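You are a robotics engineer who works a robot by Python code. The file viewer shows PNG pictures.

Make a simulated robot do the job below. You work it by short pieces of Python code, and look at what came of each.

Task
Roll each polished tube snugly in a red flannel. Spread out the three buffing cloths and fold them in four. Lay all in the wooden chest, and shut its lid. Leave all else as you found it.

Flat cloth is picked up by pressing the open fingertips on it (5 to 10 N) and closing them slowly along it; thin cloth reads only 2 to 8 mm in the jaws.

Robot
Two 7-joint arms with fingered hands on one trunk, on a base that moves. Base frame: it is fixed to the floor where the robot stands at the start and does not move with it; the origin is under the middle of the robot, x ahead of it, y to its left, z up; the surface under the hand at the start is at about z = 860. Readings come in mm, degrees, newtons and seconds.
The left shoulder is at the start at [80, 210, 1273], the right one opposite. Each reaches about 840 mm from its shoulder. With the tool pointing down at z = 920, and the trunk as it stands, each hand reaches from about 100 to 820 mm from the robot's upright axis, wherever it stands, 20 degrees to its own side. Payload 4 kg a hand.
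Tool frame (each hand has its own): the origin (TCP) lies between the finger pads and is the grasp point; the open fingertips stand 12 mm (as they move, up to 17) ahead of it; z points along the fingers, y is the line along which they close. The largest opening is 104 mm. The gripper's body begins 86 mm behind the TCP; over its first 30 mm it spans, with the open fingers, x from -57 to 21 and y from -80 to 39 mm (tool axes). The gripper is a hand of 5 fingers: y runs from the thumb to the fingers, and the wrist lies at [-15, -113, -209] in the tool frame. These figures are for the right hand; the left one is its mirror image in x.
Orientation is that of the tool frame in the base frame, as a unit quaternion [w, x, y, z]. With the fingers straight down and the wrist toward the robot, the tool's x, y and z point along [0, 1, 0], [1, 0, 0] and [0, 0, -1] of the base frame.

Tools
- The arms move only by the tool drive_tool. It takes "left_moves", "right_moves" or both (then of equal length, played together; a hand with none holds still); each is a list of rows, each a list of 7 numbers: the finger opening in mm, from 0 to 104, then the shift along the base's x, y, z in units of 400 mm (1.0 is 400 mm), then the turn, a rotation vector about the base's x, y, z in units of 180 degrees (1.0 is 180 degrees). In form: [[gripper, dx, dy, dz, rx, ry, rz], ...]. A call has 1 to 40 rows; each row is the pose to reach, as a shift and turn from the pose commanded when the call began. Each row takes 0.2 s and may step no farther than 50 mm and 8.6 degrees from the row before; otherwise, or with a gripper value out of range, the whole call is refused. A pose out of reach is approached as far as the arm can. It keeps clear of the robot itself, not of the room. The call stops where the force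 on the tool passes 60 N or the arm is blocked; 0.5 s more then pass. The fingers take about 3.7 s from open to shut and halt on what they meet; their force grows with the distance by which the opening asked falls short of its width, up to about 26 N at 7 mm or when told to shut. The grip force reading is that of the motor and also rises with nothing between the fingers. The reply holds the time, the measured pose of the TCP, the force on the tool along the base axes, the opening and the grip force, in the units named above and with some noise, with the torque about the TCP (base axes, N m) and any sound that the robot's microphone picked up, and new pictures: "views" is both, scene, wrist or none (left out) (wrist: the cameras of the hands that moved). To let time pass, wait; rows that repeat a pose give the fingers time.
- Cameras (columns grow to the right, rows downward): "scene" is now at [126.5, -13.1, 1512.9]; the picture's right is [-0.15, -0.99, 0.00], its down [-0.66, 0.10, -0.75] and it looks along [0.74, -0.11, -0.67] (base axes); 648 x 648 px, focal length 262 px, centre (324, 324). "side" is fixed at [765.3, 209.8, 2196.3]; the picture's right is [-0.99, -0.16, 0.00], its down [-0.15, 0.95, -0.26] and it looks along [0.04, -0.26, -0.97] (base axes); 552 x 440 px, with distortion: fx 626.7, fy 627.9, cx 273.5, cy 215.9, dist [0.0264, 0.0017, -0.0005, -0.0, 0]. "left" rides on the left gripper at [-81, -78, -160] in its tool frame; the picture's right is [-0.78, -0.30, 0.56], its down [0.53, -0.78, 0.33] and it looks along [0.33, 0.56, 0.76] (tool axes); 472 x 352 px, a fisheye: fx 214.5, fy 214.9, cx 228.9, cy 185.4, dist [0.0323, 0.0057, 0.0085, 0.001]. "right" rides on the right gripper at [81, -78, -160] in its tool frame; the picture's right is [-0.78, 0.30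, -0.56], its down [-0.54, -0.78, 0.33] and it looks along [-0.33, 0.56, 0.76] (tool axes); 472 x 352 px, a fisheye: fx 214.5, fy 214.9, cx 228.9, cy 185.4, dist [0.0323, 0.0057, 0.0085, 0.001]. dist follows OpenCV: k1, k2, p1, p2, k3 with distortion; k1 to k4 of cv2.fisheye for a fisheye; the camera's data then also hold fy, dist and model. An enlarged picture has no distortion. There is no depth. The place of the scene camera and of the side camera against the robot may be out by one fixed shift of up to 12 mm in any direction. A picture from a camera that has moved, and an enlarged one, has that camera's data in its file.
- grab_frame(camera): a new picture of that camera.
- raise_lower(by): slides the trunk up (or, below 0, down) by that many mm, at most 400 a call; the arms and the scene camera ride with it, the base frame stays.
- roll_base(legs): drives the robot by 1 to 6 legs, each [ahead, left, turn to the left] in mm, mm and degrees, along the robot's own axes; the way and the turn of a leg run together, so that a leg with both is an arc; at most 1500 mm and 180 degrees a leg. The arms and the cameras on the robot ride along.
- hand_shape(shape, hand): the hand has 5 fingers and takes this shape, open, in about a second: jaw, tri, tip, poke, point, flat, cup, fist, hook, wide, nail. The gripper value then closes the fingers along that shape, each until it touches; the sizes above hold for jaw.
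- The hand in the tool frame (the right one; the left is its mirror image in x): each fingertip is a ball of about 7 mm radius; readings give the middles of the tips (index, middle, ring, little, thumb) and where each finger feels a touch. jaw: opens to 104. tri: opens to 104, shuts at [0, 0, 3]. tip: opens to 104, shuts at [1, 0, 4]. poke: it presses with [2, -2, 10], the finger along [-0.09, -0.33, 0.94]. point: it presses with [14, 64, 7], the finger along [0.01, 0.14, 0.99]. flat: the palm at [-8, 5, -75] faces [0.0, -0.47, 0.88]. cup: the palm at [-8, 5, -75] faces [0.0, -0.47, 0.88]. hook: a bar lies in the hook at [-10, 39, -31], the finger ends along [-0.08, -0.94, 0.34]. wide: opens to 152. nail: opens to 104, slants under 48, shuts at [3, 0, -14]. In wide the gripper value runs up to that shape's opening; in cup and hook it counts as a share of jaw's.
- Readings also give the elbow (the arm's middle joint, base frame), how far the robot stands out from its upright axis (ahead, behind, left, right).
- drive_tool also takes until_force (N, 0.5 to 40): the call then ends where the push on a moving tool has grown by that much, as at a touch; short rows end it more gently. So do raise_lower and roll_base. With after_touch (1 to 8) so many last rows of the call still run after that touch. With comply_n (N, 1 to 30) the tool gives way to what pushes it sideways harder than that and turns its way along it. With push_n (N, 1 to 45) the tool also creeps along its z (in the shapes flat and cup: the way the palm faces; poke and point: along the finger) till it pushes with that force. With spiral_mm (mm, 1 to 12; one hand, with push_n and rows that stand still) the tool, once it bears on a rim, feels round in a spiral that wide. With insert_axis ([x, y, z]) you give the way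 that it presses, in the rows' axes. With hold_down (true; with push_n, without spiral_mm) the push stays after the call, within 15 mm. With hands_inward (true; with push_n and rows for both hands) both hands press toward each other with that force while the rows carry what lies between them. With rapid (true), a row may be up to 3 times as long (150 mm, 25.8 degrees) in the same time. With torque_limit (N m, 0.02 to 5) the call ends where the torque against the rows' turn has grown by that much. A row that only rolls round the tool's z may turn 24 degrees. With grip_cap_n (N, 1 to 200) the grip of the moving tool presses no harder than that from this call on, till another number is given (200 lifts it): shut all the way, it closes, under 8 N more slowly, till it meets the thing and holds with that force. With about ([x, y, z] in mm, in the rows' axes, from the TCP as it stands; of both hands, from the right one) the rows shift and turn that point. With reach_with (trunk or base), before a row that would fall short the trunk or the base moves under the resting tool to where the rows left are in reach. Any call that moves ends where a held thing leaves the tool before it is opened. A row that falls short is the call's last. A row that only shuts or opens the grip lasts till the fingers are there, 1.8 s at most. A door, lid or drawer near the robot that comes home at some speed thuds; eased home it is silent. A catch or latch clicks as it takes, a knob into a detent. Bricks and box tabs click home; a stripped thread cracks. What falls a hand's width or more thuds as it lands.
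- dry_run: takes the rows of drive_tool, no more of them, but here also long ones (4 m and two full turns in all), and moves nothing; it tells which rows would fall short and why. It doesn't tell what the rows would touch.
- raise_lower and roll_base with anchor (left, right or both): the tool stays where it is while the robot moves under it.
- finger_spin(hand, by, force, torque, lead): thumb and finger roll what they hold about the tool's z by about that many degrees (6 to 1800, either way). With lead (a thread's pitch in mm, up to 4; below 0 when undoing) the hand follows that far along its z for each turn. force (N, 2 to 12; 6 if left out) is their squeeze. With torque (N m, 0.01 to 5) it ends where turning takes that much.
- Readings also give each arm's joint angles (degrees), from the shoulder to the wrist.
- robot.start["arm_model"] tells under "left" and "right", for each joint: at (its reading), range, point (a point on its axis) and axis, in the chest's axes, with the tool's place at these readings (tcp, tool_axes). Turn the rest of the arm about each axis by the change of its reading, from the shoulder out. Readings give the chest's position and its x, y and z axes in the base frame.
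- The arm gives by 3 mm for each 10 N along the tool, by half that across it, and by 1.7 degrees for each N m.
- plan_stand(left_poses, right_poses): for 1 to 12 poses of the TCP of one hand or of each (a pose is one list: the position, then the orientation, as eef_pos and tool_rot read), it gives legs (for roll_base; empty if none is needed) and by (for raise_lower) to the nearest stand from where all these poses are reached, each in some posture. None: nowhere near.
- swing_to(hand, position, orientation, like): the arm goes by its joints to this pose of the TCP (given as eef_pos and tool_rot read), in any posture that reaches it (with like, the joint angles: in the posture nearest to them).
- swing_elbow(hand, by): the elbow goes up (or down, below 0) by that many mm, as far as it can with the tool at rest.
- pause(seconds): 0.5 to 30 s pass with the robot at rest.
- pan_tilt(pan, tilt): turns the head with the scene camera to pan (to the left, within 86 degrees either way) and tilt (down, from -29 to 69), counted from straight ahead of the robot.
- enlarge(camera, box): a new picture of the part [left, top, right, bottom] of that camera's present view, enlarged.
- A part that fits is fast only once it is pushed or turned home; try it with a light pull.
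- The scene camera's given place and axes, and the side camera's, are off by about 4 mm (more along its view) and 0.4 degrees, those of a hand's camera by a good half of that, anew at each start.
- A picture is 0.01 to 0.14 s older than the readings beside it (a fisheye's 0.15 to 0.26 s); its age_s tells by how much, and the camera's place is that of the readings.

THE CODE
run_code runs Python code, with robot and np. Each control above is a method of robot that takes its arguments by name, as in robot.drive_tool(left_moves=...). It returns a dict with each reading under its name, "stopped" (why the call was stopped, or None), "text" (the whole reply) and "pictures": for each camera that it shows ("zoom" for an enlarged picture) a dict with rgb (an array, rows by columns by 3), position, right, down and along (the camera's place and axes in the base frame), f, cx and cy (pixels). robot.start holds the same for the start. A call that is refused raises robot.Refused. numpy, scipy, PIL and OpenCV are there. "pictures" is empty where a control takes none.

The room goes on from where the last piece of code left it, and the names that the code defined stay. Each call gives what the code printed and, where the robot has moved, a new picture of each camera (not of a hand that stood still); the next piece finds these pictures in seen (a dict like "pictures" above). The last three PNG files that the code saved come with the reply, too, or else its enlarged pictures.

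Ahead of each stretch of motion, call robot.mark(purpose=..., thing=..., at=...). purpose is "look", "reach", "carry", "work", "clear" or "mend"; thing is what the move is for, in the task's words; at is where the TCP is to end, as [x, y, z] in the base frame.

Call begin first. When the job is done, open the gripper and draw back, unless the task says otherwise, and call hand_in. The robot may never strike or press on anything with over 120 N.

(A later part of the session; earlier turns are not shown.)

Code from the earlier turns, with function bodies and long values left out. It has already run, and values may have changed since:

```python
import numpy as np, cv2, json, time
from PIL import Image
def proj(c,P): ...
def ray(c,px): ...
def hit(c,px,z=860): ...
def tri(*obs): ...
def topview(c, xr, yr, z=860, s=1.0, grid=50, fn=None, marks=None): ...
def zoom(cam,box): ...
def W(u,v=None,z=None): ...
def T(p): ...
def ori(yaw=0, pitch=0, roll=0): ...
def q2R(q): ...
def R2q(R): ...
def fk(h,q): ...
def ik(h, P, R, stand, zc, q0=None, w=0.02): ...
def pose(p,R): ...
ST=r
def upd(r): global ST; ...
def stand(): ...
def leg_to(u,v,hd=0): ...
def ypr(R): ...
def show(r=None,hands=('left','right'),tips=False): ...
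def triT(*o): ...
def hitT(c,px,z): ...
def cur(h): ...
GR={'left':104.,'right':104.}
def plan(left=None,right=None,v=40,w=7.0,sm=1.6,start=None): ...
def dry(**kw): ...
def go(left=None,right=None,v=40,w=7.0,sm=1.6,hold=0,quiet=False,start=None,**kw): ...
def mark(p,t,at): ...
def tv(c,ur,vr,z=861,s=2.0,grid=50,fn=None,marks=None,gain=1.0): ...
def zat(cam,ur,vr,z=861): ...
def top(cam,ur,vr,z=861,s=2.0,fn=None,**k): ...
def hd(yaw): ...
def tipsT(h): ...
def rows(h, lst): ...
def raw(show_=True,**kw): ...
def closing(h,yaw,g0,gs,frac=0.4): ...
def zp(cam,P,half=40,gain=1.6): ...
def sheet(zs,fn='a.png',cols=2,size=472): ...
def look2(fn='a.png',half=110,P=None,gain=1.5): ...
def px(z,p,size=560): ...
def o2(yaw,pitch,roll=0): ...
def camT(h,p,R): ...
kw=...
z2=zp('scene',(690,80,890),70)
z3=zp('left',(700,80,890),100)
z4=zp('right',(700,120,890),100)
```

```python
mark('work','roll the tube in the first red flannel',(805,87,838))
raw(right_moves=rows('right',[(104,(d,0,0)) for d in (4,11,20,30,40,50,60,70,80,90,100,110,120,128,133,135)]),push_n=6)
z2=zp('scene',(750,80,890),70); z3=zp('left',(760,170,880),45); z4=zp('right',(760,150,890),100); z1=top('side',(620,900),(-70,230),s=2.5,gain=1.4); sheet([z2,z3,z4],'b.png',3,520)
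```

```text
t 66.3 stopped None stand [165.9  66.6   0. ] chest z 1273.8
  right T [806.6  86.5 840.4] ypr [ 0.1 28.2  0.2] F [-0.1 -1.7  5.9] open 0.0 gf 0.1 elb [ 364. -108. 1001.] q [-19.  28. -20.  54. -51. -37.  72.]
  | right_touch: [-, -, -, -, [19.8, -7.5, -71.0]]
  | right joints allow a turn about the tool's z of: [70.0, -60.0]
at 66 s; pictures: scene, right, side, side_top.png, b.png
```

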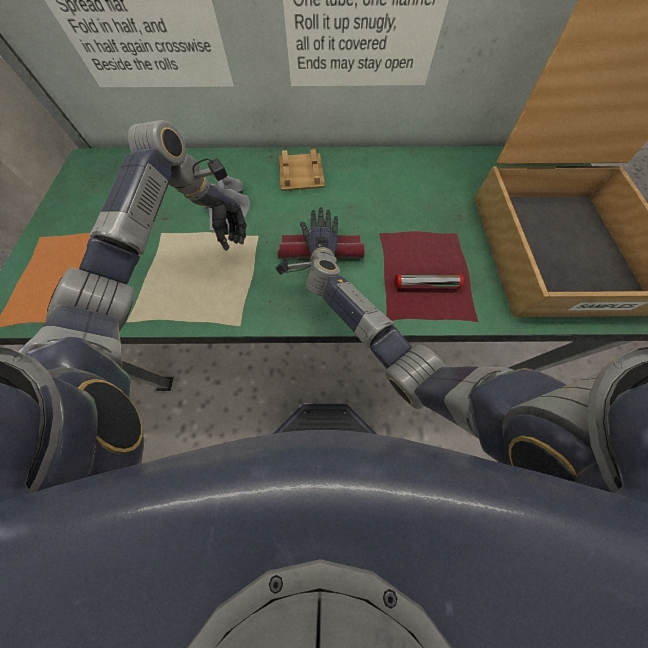

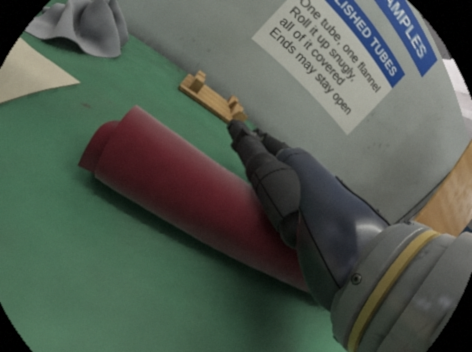

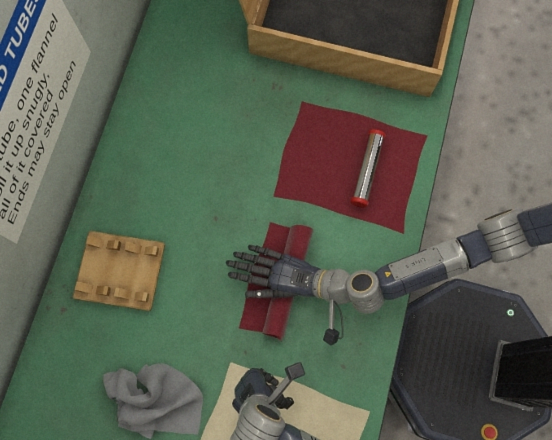

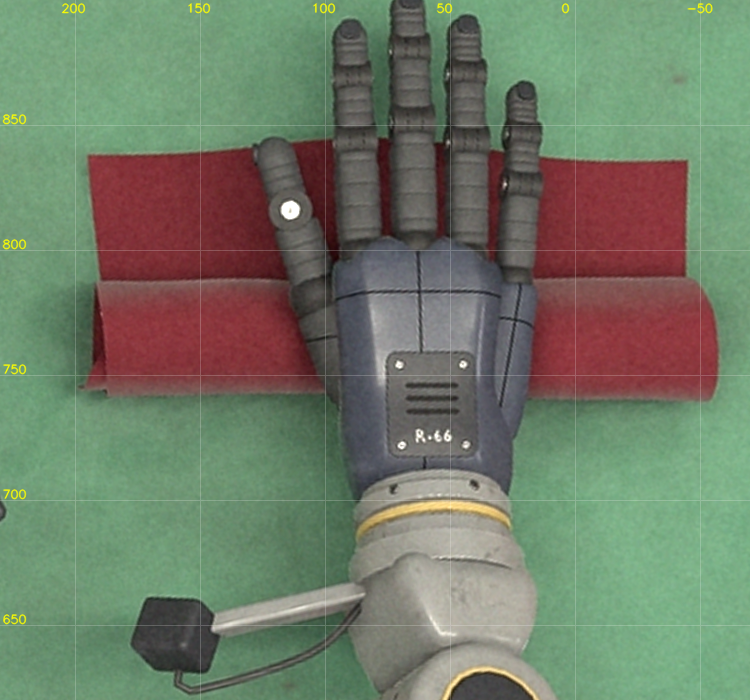

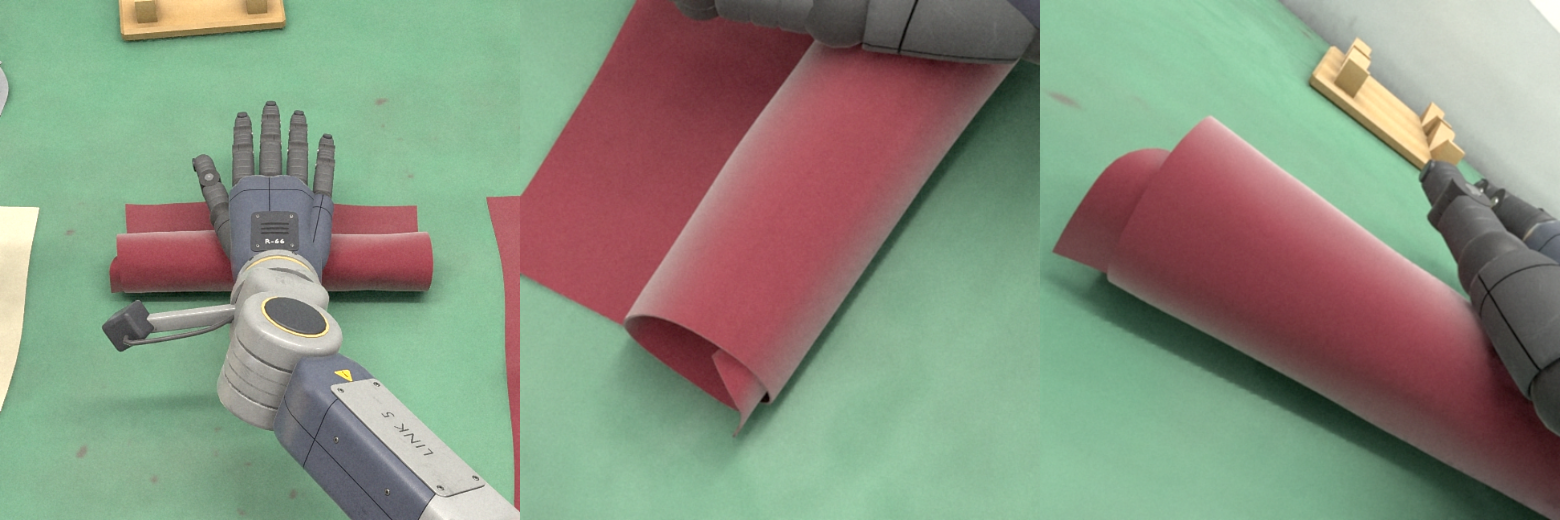

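```python
mark('work','roll the tube in the first red flannel',(840,87,840))
go(right=[((806,87,858),None,None,12),((760,87,872),None,None,30),((716,87,866),None,None,25),((713,87,852),None,None,10)])
z0=zat('side',(700,880),(-70,230)); 
tv(z0,(700,880),(-70,230),z=884,s=2.5,fn='a.png',grid=20,gain=1.4)
```

```text
t 69.2 stopped None stand [165.9  66.6   0. ] chest z 1273.9
  right T [711.8  87.3 849.8] ypr [ 0.1 28.5 -0.2] F [-1.5 -1.4  0. ] open 0.0 gf 0.2 elb [ 289. -132.  977.] q [-21.  12. -22.  75. -54. -46.  69.]
  | right joints allow a turn about the tool's z of: [130.0, -20.0]
at 69 s; pictures: scene, right, side, a.png
```

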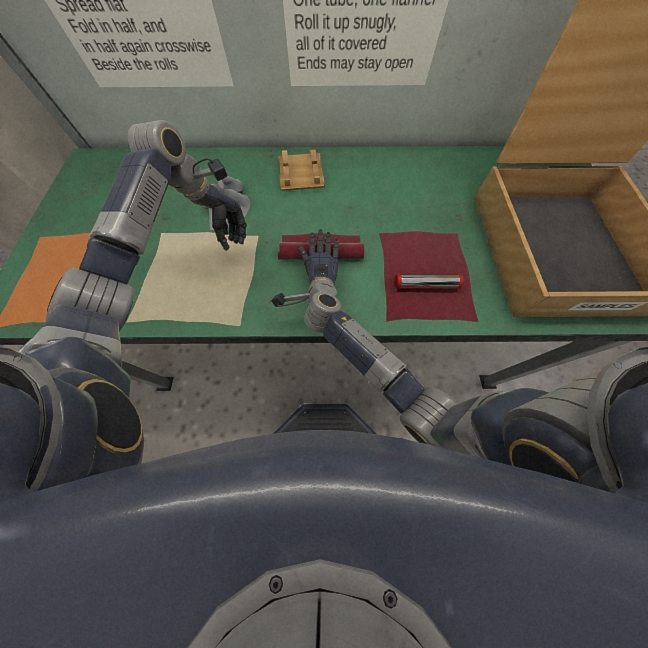

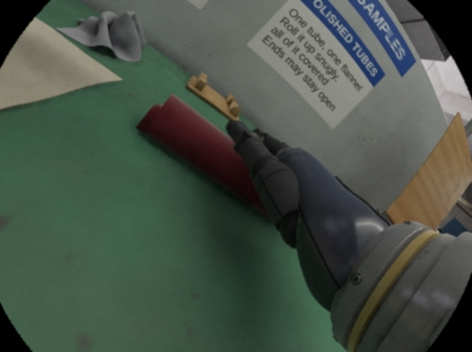

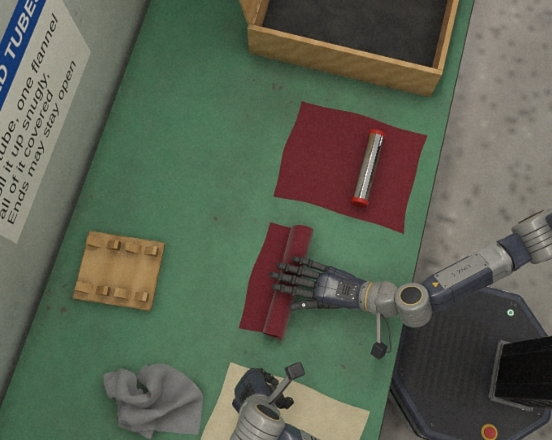

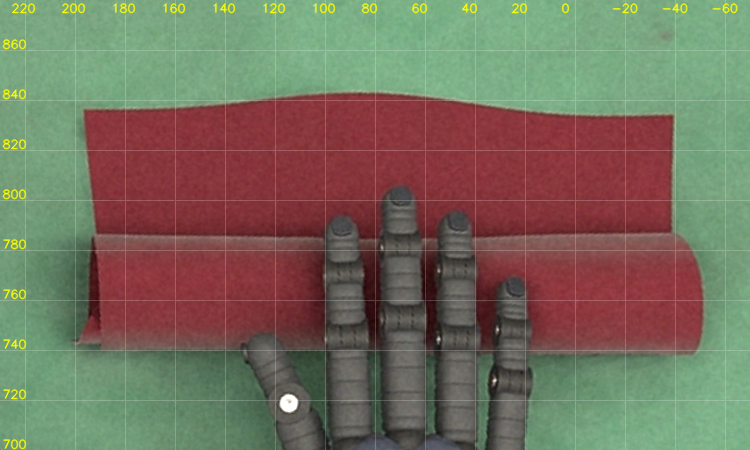

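```python
raw(right_moves=rows('right',[(104,(0,0,0))]*2+[(104,(d,0,0)) for d in (4,11,20,30,40,50,60,70,80,90,100,110,118,123,125)]),push_n=6)
z0=zat('side',(740,900),(-70,230)); tv(z0,(740,900),(-70,230),z=884,s=2.5,fn='a.png',grid=20,gain=1.4)
sheet([zp('left',(825,180,880),35),zp('right',(825,150,890),100)],'b.png',2,520)
```

```text
t 73.1 stopped None stand [165.9  66.6   0. ] chest z 1273.9
  right T [838.6  88.1 840.6] ypr [ 0.2 28.6  0.5] F [-3.2 -1.4  6. ] open 0.0 gf 0.0 elb [ 391.  -97. 1016.] q [-20.  34. -19.  44. -53. -33.  76.]
  | right joints allow a turn about the tool's z of: [50.0, -40.0]
at 73 s; pictures: scene, right, side, a.png, b.png
```

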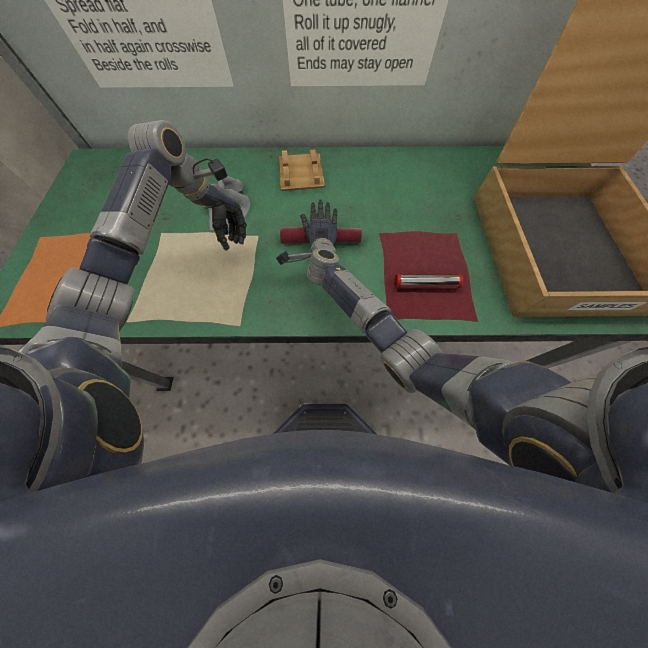

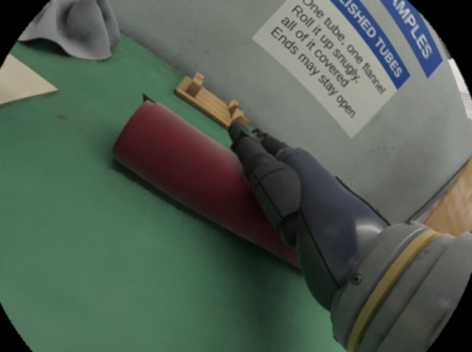

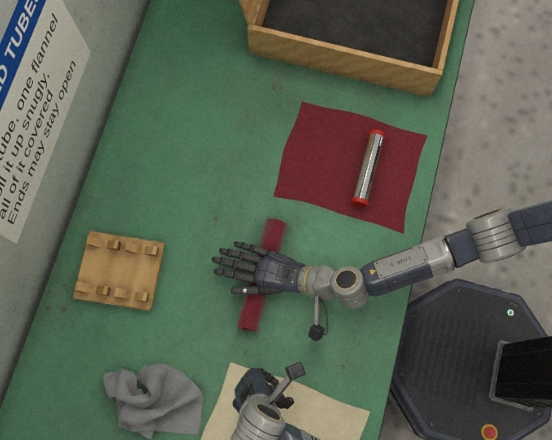

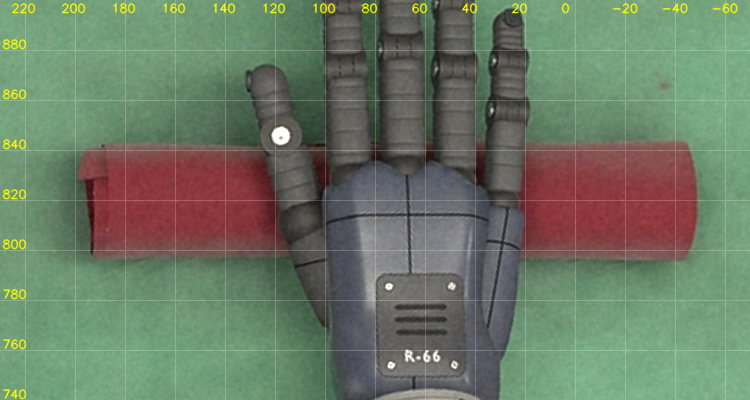

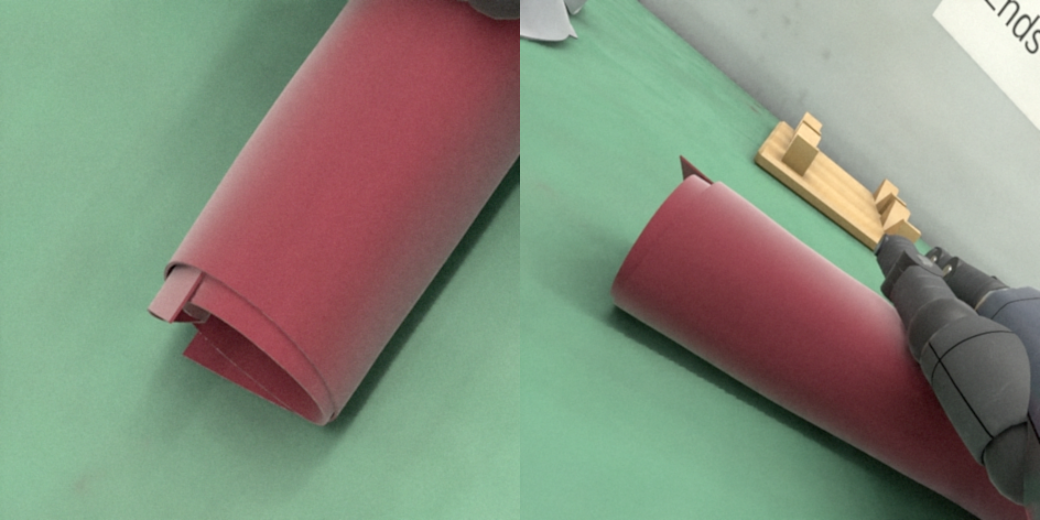

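```python
mark('clear','first roll',(620,-6,950))
kw=dict(right=[((838,88,862),None,None,12),((790,70,920),ori(4,24),None),((620,-6,950),ori(20,2),None)],
        left=[((715,295,965),None,None),((690,260,965),o2(-23,-20),None),((620,166,950),ori(-20,2),24)])
dry(**kw); go(**kw,quiet=True)
upd(robot.hand_shape(shape='jaw',hand='right')); GR['right']=104
mark('reach','near edge of the second red flannel',(640,-304,950))
upd(robot.roll_base(legs=[leg_to(190,-222)])); show()
z0=top('side',(520,880),(-360,220),s=2,gain=1.4)
```

```text
11 rows: every row is in reach
left fingertips at the last pose, as now bent (base frame): [[653.0, 81.0, 947.0], [662.0, 96.0, 947.0], [669.0, 111.0, 951.0], [677.0, 124.0, 964.0], [614.0, 108.0, 946.0]]
right fingertips at the last pose, as now bent (base frame): [[703.0, -40.0, 972.0], [719.0, -60.0, 968.0], [716.0, -83.0, 973.0], [699.0, -109.0, 986.0], [657.0, -21.0, 993.0]]
t 79.0 stopped None stand [ 187.9 -218.    -0.3] chest z 1273.7
  left T [ 643.1 -118.2  950.1] ypr [-20.2   1.9  -0.1] F [-1.7 -0.7 -0.2] open 24.9 gf 0.0 elb [ 343.  114. 1010.] q [ 51.  29. -78. 113.  19. -79.  19.]
  right T [ 641.  -291.1  946. ] ypr [20.3  1.9 -0.8] F [-0.6  0.1 -2.5] open 102.1 gf 0.0 elb [ 302. -433.  975.] q [ -2.  11. -17. 112.   3. -83.  -0.]
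at 79 s; pictures: scene, right, left, side, side_top.png
```

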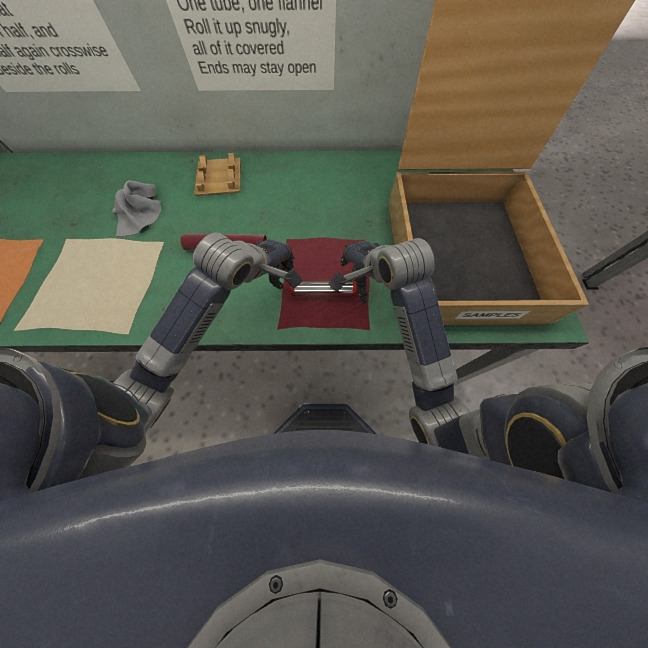

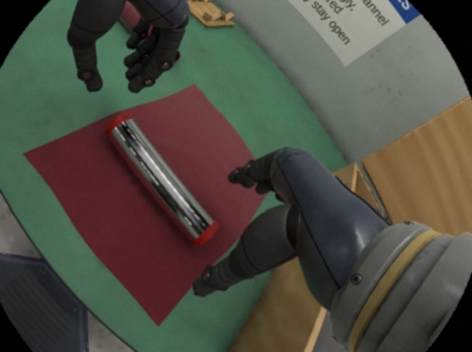

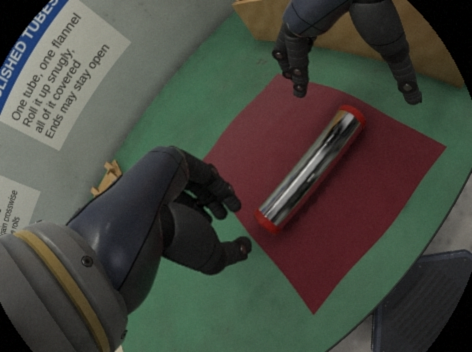

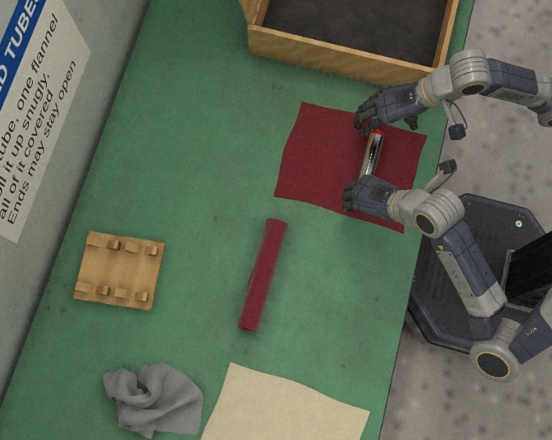

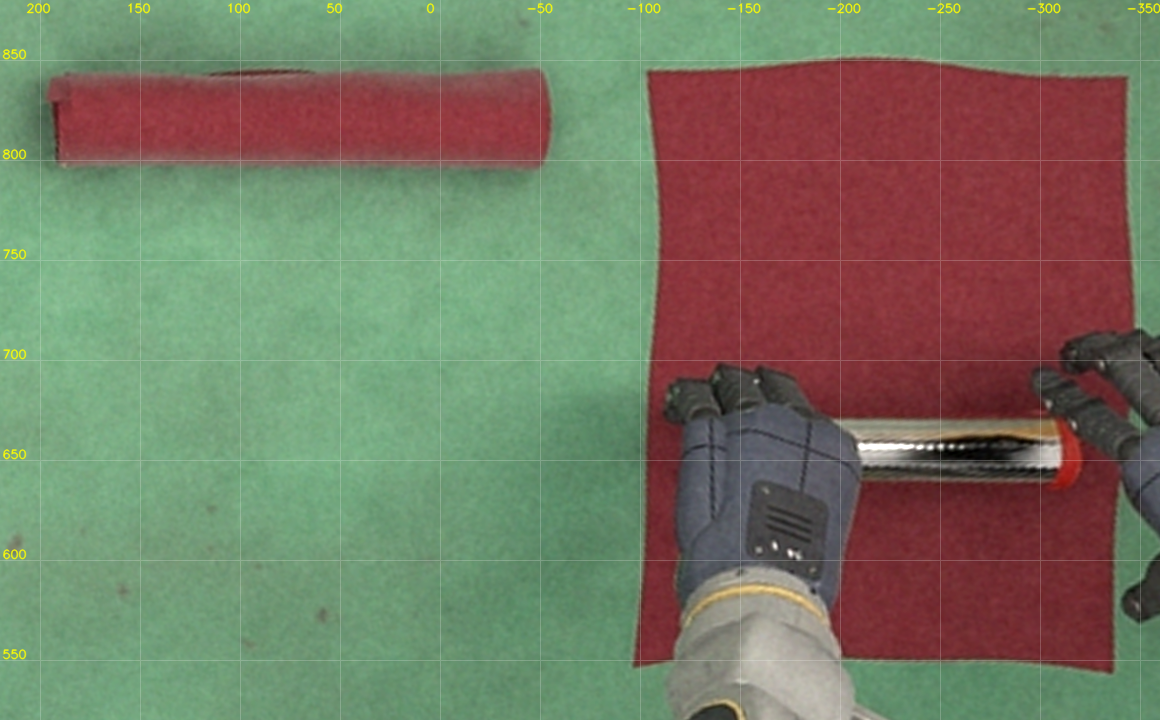

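```python
a=tv(zat('left',(525,600),(-220,-80)),(525,600),(-220,-80),s=4,grid=10,gain=1.4); b=tv(zat('right',(525,600),(-360,-220)),(525,600),(-360,-220),s=4,grid=10,gain=1.4)
Image.fromarray(np.hstack([a,b])).save('a.png')
print(triT((seen['left'],(350,115)),(seen['right'],(205,233))),triT((seen['left'],(268,221)),(seen['right'],(120,125))))
```

```text
(array([ 654.1, -298.2,  886.8]), array([1.3, 1.3])) (array([ 656.7, -134.3,  881.8]), array([0.9, 0.9]))
at 79 s; pictures: a.png
```

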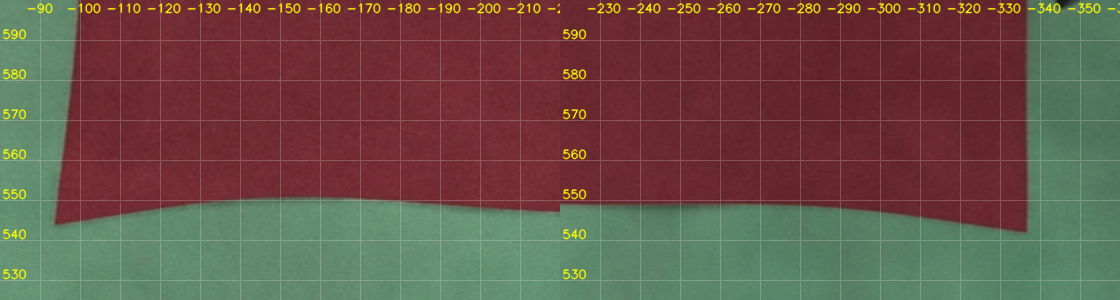

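```python
mark('reach','near edge of the second red flannel',(560,-302,873))
kw=dict(left=[((575,-130,935),ori(-21,1.5),24,20),((562,-130,900),None,24,15),((562,-130,876),None,None,10)],
        right=[((575,-302,935),ori(21,1.5),50,20),((560,-302,900),None,26,15),((560,-302,876),None,24,10)])
go(**kw,quiet=True)
mark('work','pinch up the flannel edge',(565,-300,872))
raw(False,left_moves=rows('left',[(24,(0,0,0))]*5),right_moves=rows('right',[(24,(0,0,0))]*5),push_n=7); show()
print(tipsT('left')[[0,1,4]],tipsT('right')[[0,1,4]])
pl,pr=cur('left')[0],cur('right')[0]
s1=[zp('right',pl,35),zp('left',pr,35)]
gs=[20,16,12,6,0,0,0]
raw(left_moves=closing('left',-21,24,gs,0.25),right_moves=closing('right',21,24,gs,0.25),push_n=7)
print(ST['left_fingertips'],ST['right_fingertips'])
sheet(s1+[zp('right',pl,35),zp('left',pr,35)])
```

```text
t 84.7 stopped None stand [ 188.5 -217.9   -0.4] chest z 1273.7
  left T [ 561.3 -132.1  872.3] ypr [-21.2   1.3   0.2] F [-0.5 -1.   6.4] open 25.3 gf 0.0 elb [ 264.  146. 1016.] q [  86.   29. -126.  117.    6.  -64.   29.]
  right T [ 560.2 -303.2  872.6] ypr [21.1  1.6  0. ] F [-2.1 -2.5 10.1] open 23.7 gf 0.1 elb [ 179. -437.  986.] q [ -2. -13. -16. 117.   0. -66.  -6.]
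  | left_mean force: [-1.13, -1.13, 5.48]
  | left_touch: [-, -, -, -, [-4.1, -23.2, 11.9]]
  | right_mean force: [-2.11, -1.11, 5.37]
  | right_touch: [-, -, -, -, [3.1, -22.2, 12.3]]
  | left joints allow a turn about the tool's z of: [230.0, -150.0]
  | right joints allow a turn about the tool's z of: [80.0, -230.0]
[[ 577.2 -144.7  868.1]
 [ 583.5 -128.6  868.9]
 [ 542.7 -124.6  869.2]] [[ 575.5 -290.3  869.6]
 [ 581.8 -306.7  868.7]
 [ 541.1 -311.1  869.5]]
t 87.4 stopped None stand [ 188.4 -217.8   -0.4] chest z 1273.8
  left T [ 567.3 -135.   870.3] ypr [-21.2   1.7   0. ] F [-1.6 -1.4  8. ] open 5.2 gf 18.5 elb [ 266.  142. 1014.] q [  85.   28. -124.  116.    5.  -64.   28.]
  right T [ 565.7 -301.5  870. ] ypr [21.   2.1  0.1] F [ 1.  -1.8  7.8] open 6.5 gf 17.9 elb [ 182. -437.  985.] q [ -2. -13. -16. 116.   0. -65.  -5.]
  | left_mean force: [-1.52, -1.54, 7.82]
  | right_mean force: [-0.67, -1.01, 6.36]
  | left joints allow a turn about the tool's z of: [230.0, -140.0]
  | right joints allow a turn about the tool's z of: [80.0, -230.0]
[[-5.0, 6.0, 1.6], [11.2, 6.0, 2.4], [28.6, 5.3, 0.4], [43.7, 6.7, -12.3], [1.0, 0.1, -0.7]] [[5.9, 7.4, 1.7], [-10.4, 5.1, 1.7], [-26.8, 6.4, 0.4], [-43.0, 7.8, -12.3], [0.4, 0.4, -1.5]]
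at 87 s; pictures: scene, right, left, side, a.png
```

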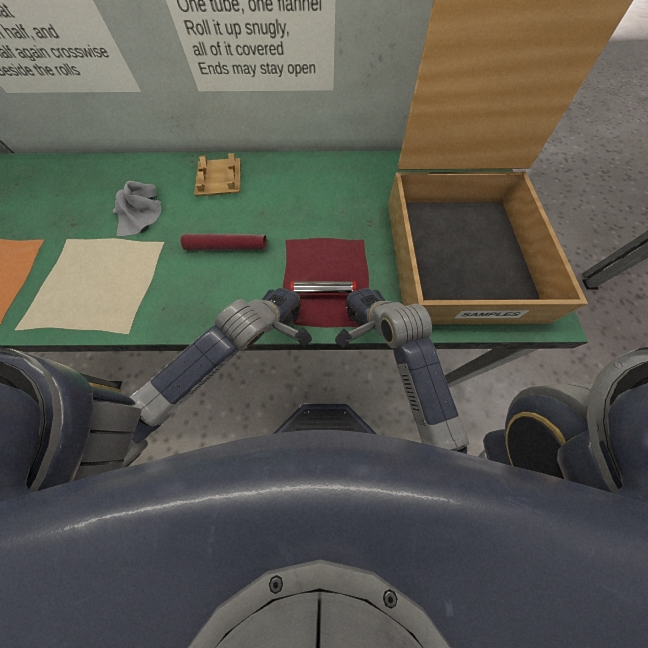

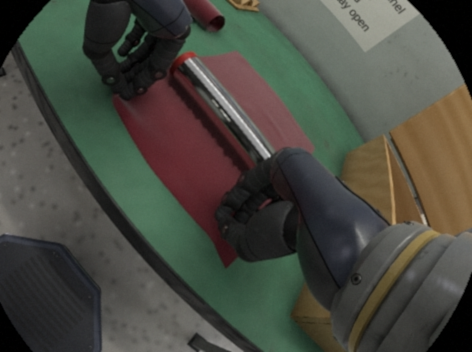

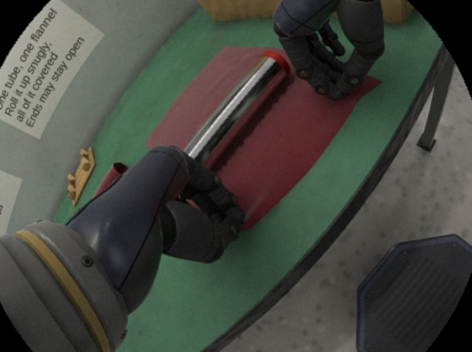

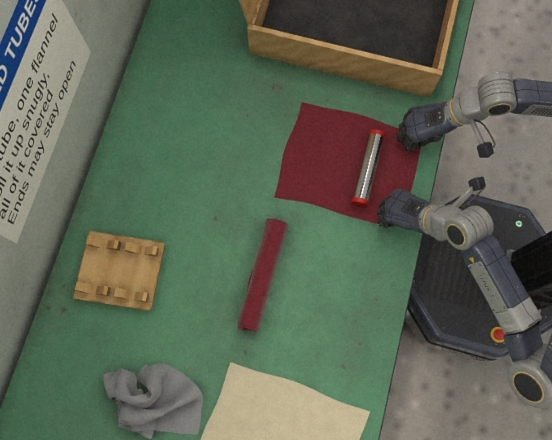

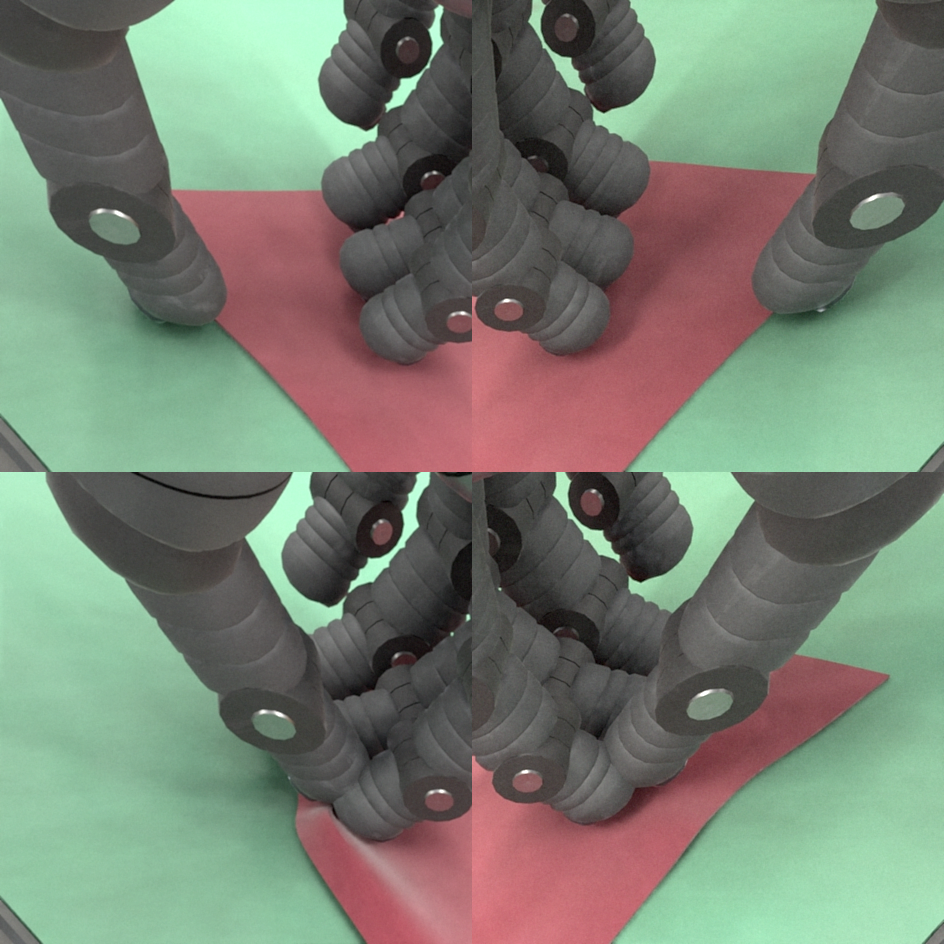

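```python
mark('work','lift the flannel edge over the tube',(585,-301,902))
go(left=[((573,-134,888),None,None,8),((586,-133,906),o2(-21,-3),None,10)],right=[((571,-302,888),None,None,8),((584,-303,906),o2(21,-3),None,10)])
zz=look2(half=125)
```

```text
t 88.5 stopped stopped in row 4 (right hand): the held thing left the tool; the commanded pose is now the measured one stand [ 188.5 -217.9   -0.4] chest z 1273.6
  left T [ 574.1 -132.8  883.9] ypr [-21.1   1.1   0.1] F [ 1.3 -0.7 -1.5] open 3.6 gf 18.4 elb [ 270.  134. 1009.] q [  82.   26. -119.  117.    7.  -67.   26.]
  right T [ 571.8 -302.1  884.5] ypr [21.   0.9  0.4] F [-1.6  0.  -0.1] open 0.0 gf 0.1 elb [ 198. -436.  981.] q [ -2.  -9. -16. 117.   1. -70.  -5.]
  | left joints allow a turn about the tool's z of: [230.0, -140.0]
  | right joints allow a turn about the tool's z of: [80.0, -230.0]
  | stopped in row 4 (right hand): the held thing left the tool; the commanded pose is now the measured one
at 88 s; pictures: scene, right, left, side, a.png
```

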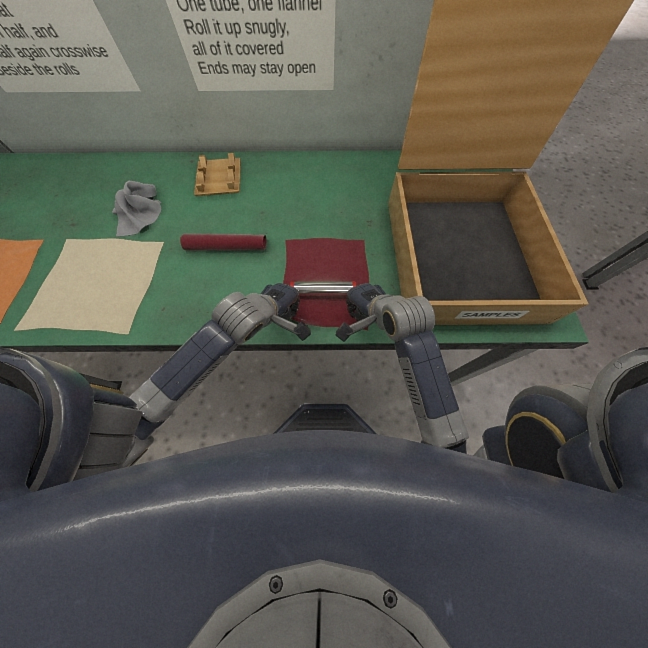

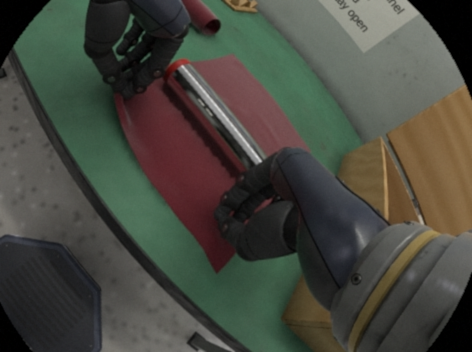

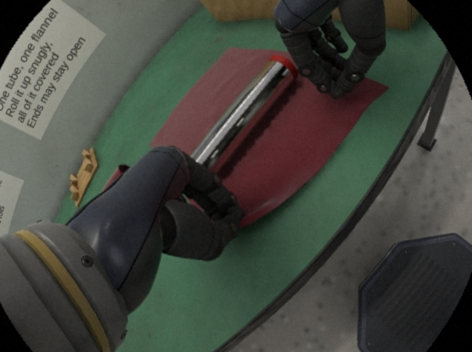

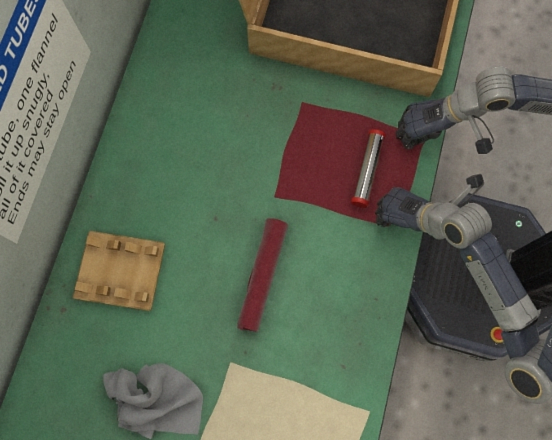

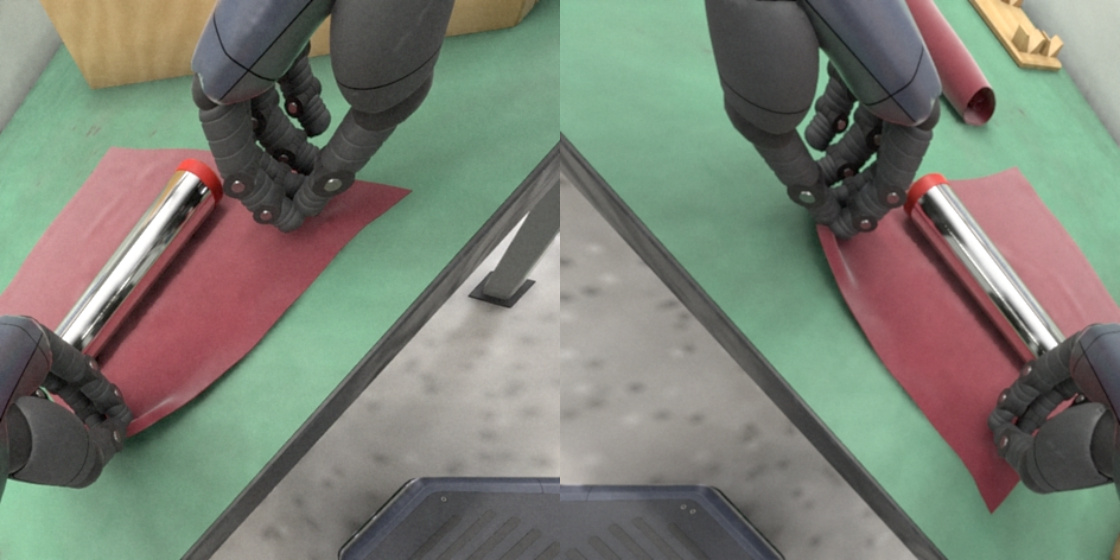

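```python
print(triT(px(zz[0],(411,190)),px(zz[1],(431,513))))
b=tv(zat('right',(515,600),(-360,-220)),(515,600),(-360,-220),s=4,grid=10,gain=1.4); a=tv(zat('left',(515,600),(-360,-220)),(515,600),(-360,-220),s=4,grid=10,gain=1.4)
Image.fromarray(np.hstack([a,b])).save('a.png')
```

```text
(array([ 539.5, -331.2,  870.1]), array([0.3, 0.3]))
at 88 s; pictures: a.png
```

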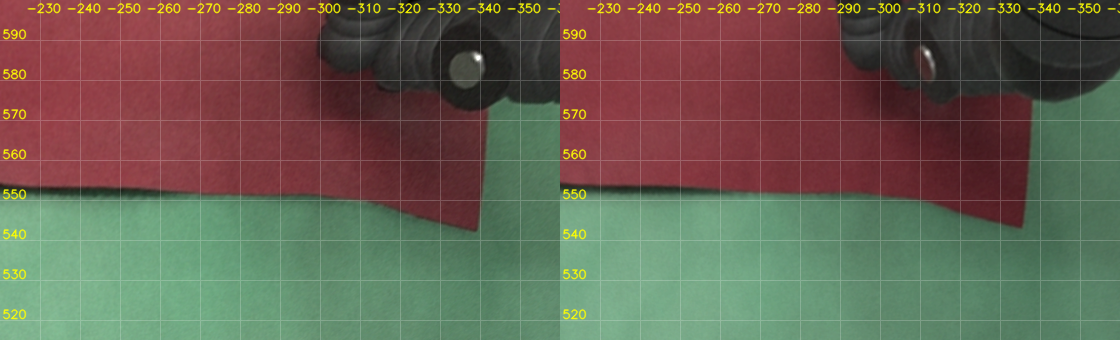

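```python
mark('mend','near edge of the second red flannel',(574,-301,872))
go(right=[((574,-301,882),ori(21,1.0),30),((574,-301,875),None,30,6)],quiet=True)
raw(False,right_moves=rows('right',[(30,(0,0,0))]*5),push_n=8); show(hands=['right']); print(tipsT('right')[[0,1,4]])
pr=cur('right')[0]; s1=[zp('left',pr,35),zp('right',pr,45)]
gs=[26,22,18,14,10,5,0,0,0]
raw(right_moves=closing('right',21,30,gs,0.25),push_n=8); print(ST['right_fingertips'])
sheet(s1+[zp('left',pr,35),zp('right',pr,45)])
```

```text
t 91.8 stopped None stand [ 188.5 -217.9   -0.4] chest z 1273.7
  right T [ 574.5 -301.2  872.3] ypr [21.   0.9 -0. ] F [-2.3 -1.2  7.5] open 30.1 gf 0.1 elb [ 197. -436.  981.] q [ -2. -10. -16. 115.   0. -68.  -5.]
  | left_mean force: [0.95, -0.65, -1.81]
  | right_mean force: [-2.21, -0.51, 5.98]
  | right_touch: [-, -, -, -, [2.4, -27.4, 11.5]]
  | right joints allow a turn about the tool's z of: [80.0, -230.0]
[[ 592.7 -287.6  869. ]
 [ 598.8 -303.3  869.2]
 [ 552.5 -309.7  869.2]]
t 94.1 stopped None stand [ 188.5 -217.9   -0.4] chest z 1273.7
  right T [ 581.6 -298.4  870.3] ypr [21.   1.6 -0. ] F [-3.7 -1.6 10.9] open 4.5 gf 17.6 elb [ 202. -436.  980.] q [ -2.  -9. -16. 113.   0. -66.  -4.]
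  | left_mean force: [0.49, -0.19, -1.84]
  | right_mean force: [-3.39, -1.18, 10.36]
  | right joints allow a turn about the tool's z of: [90.0, -220.0]
[[6.0, 6.0, 2.4], [-11.2, 4.8, 2.0], [-27.2, 3.7, -0.1], [-44.1, 5.2, -12.0], [-0.7, -0.4, -1.5]]
at 94 s; pictures: scene, right, side, a.png
```

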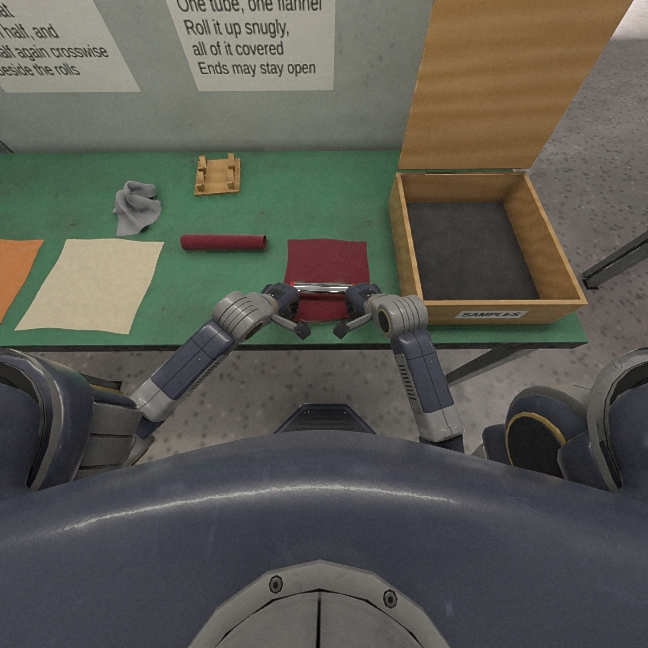

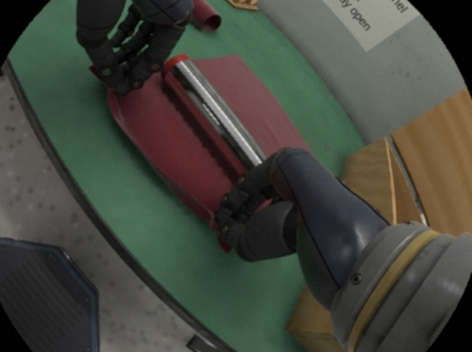

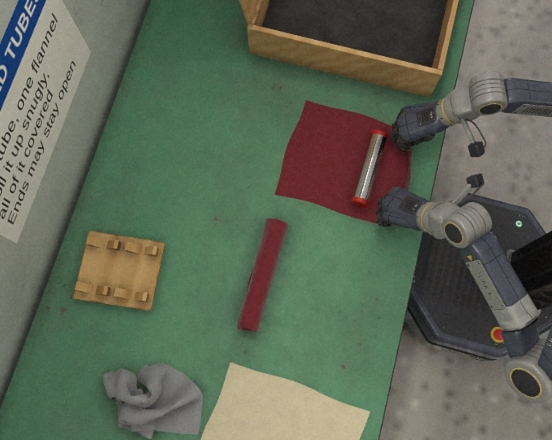

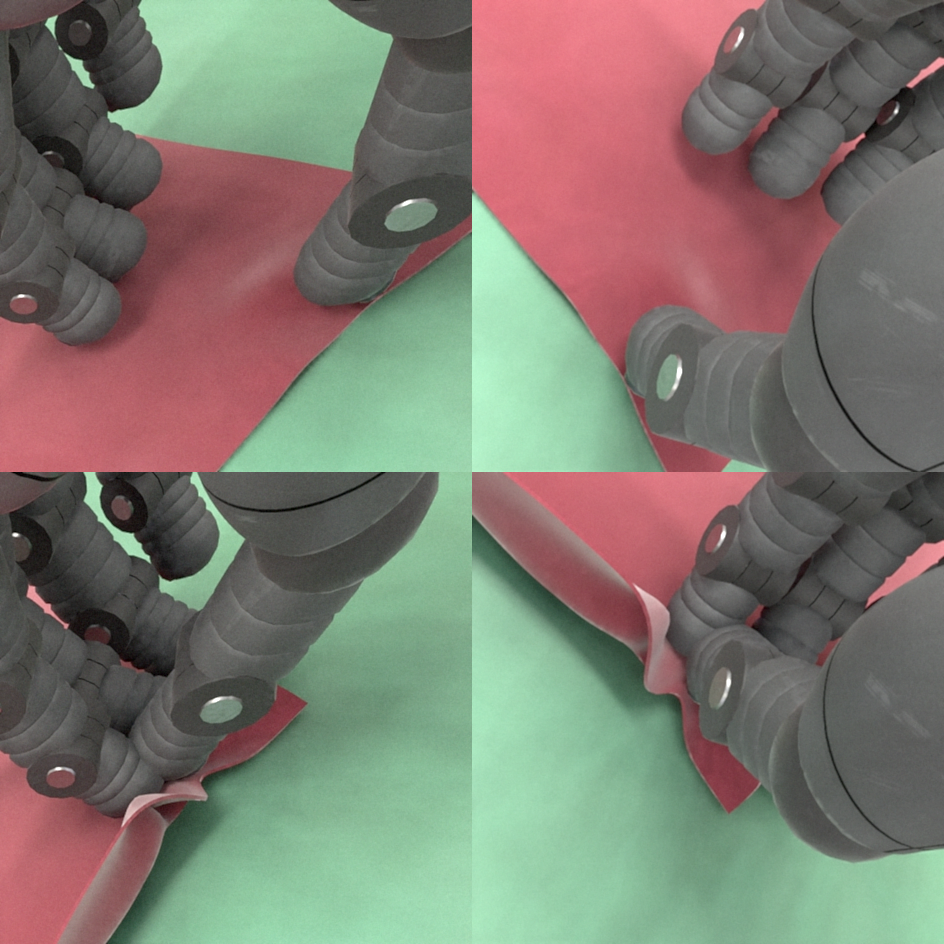

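```python
mark('work','lift the flannel edge over the tube',(635,-301,932))
go(left=[((585,-133,900),o2(-21,-2),None,10),((608,-132,922),o2(-21,-7),None,12),((636,-132,936),o2(-22,-15),None,12)],
   right=[((590,-299,897),o2(21,-2),None,10),((608,-300,918),o2(21,-7),None,12),((632,-301,932),o2(22,-15),None,12)])
zz=look2(half=125); z1=top('side',(520,870),(-370,-70),s=2.5,gain=1.4)
```

```text
t 95.4 stopped stopped in row 5 (right hand): the held thing left the tool; the commanded pose is now the measured one stand [ 188.4 -217.8   -0.4] chest z 1273.7
  left T [ 589.7 -133.2  902. ] ypr [-21.2  -2.5  -0.8] F [-1.1  0.4 -0.4] open 1.6 gf 17.9 elb [288. 100. 994.] q [  70.   21. -100.  116.   12.  -77.   18.]
  right T [ 592.6 -299.   893.8] ypr [20.9 -3.   0.7] F [-2.3 -0.1  0.3] open 0.0 gf 12.9 elb [ 245. -436.  974.] q [ -2.  -0. -16. 113.   2. -79.  -2.]
  | left joints allow a turn about the tool's z of: [220.0, -70.0]
  | right joints allow a turn about the tool's z of: [80.0, -210.0]
  | stopped in row 5 (right hand): the held thing left the tool; the commanded pose is now the measured one
at 95 s; pictures: scene, right, left, side, a.png, side_top.png
```

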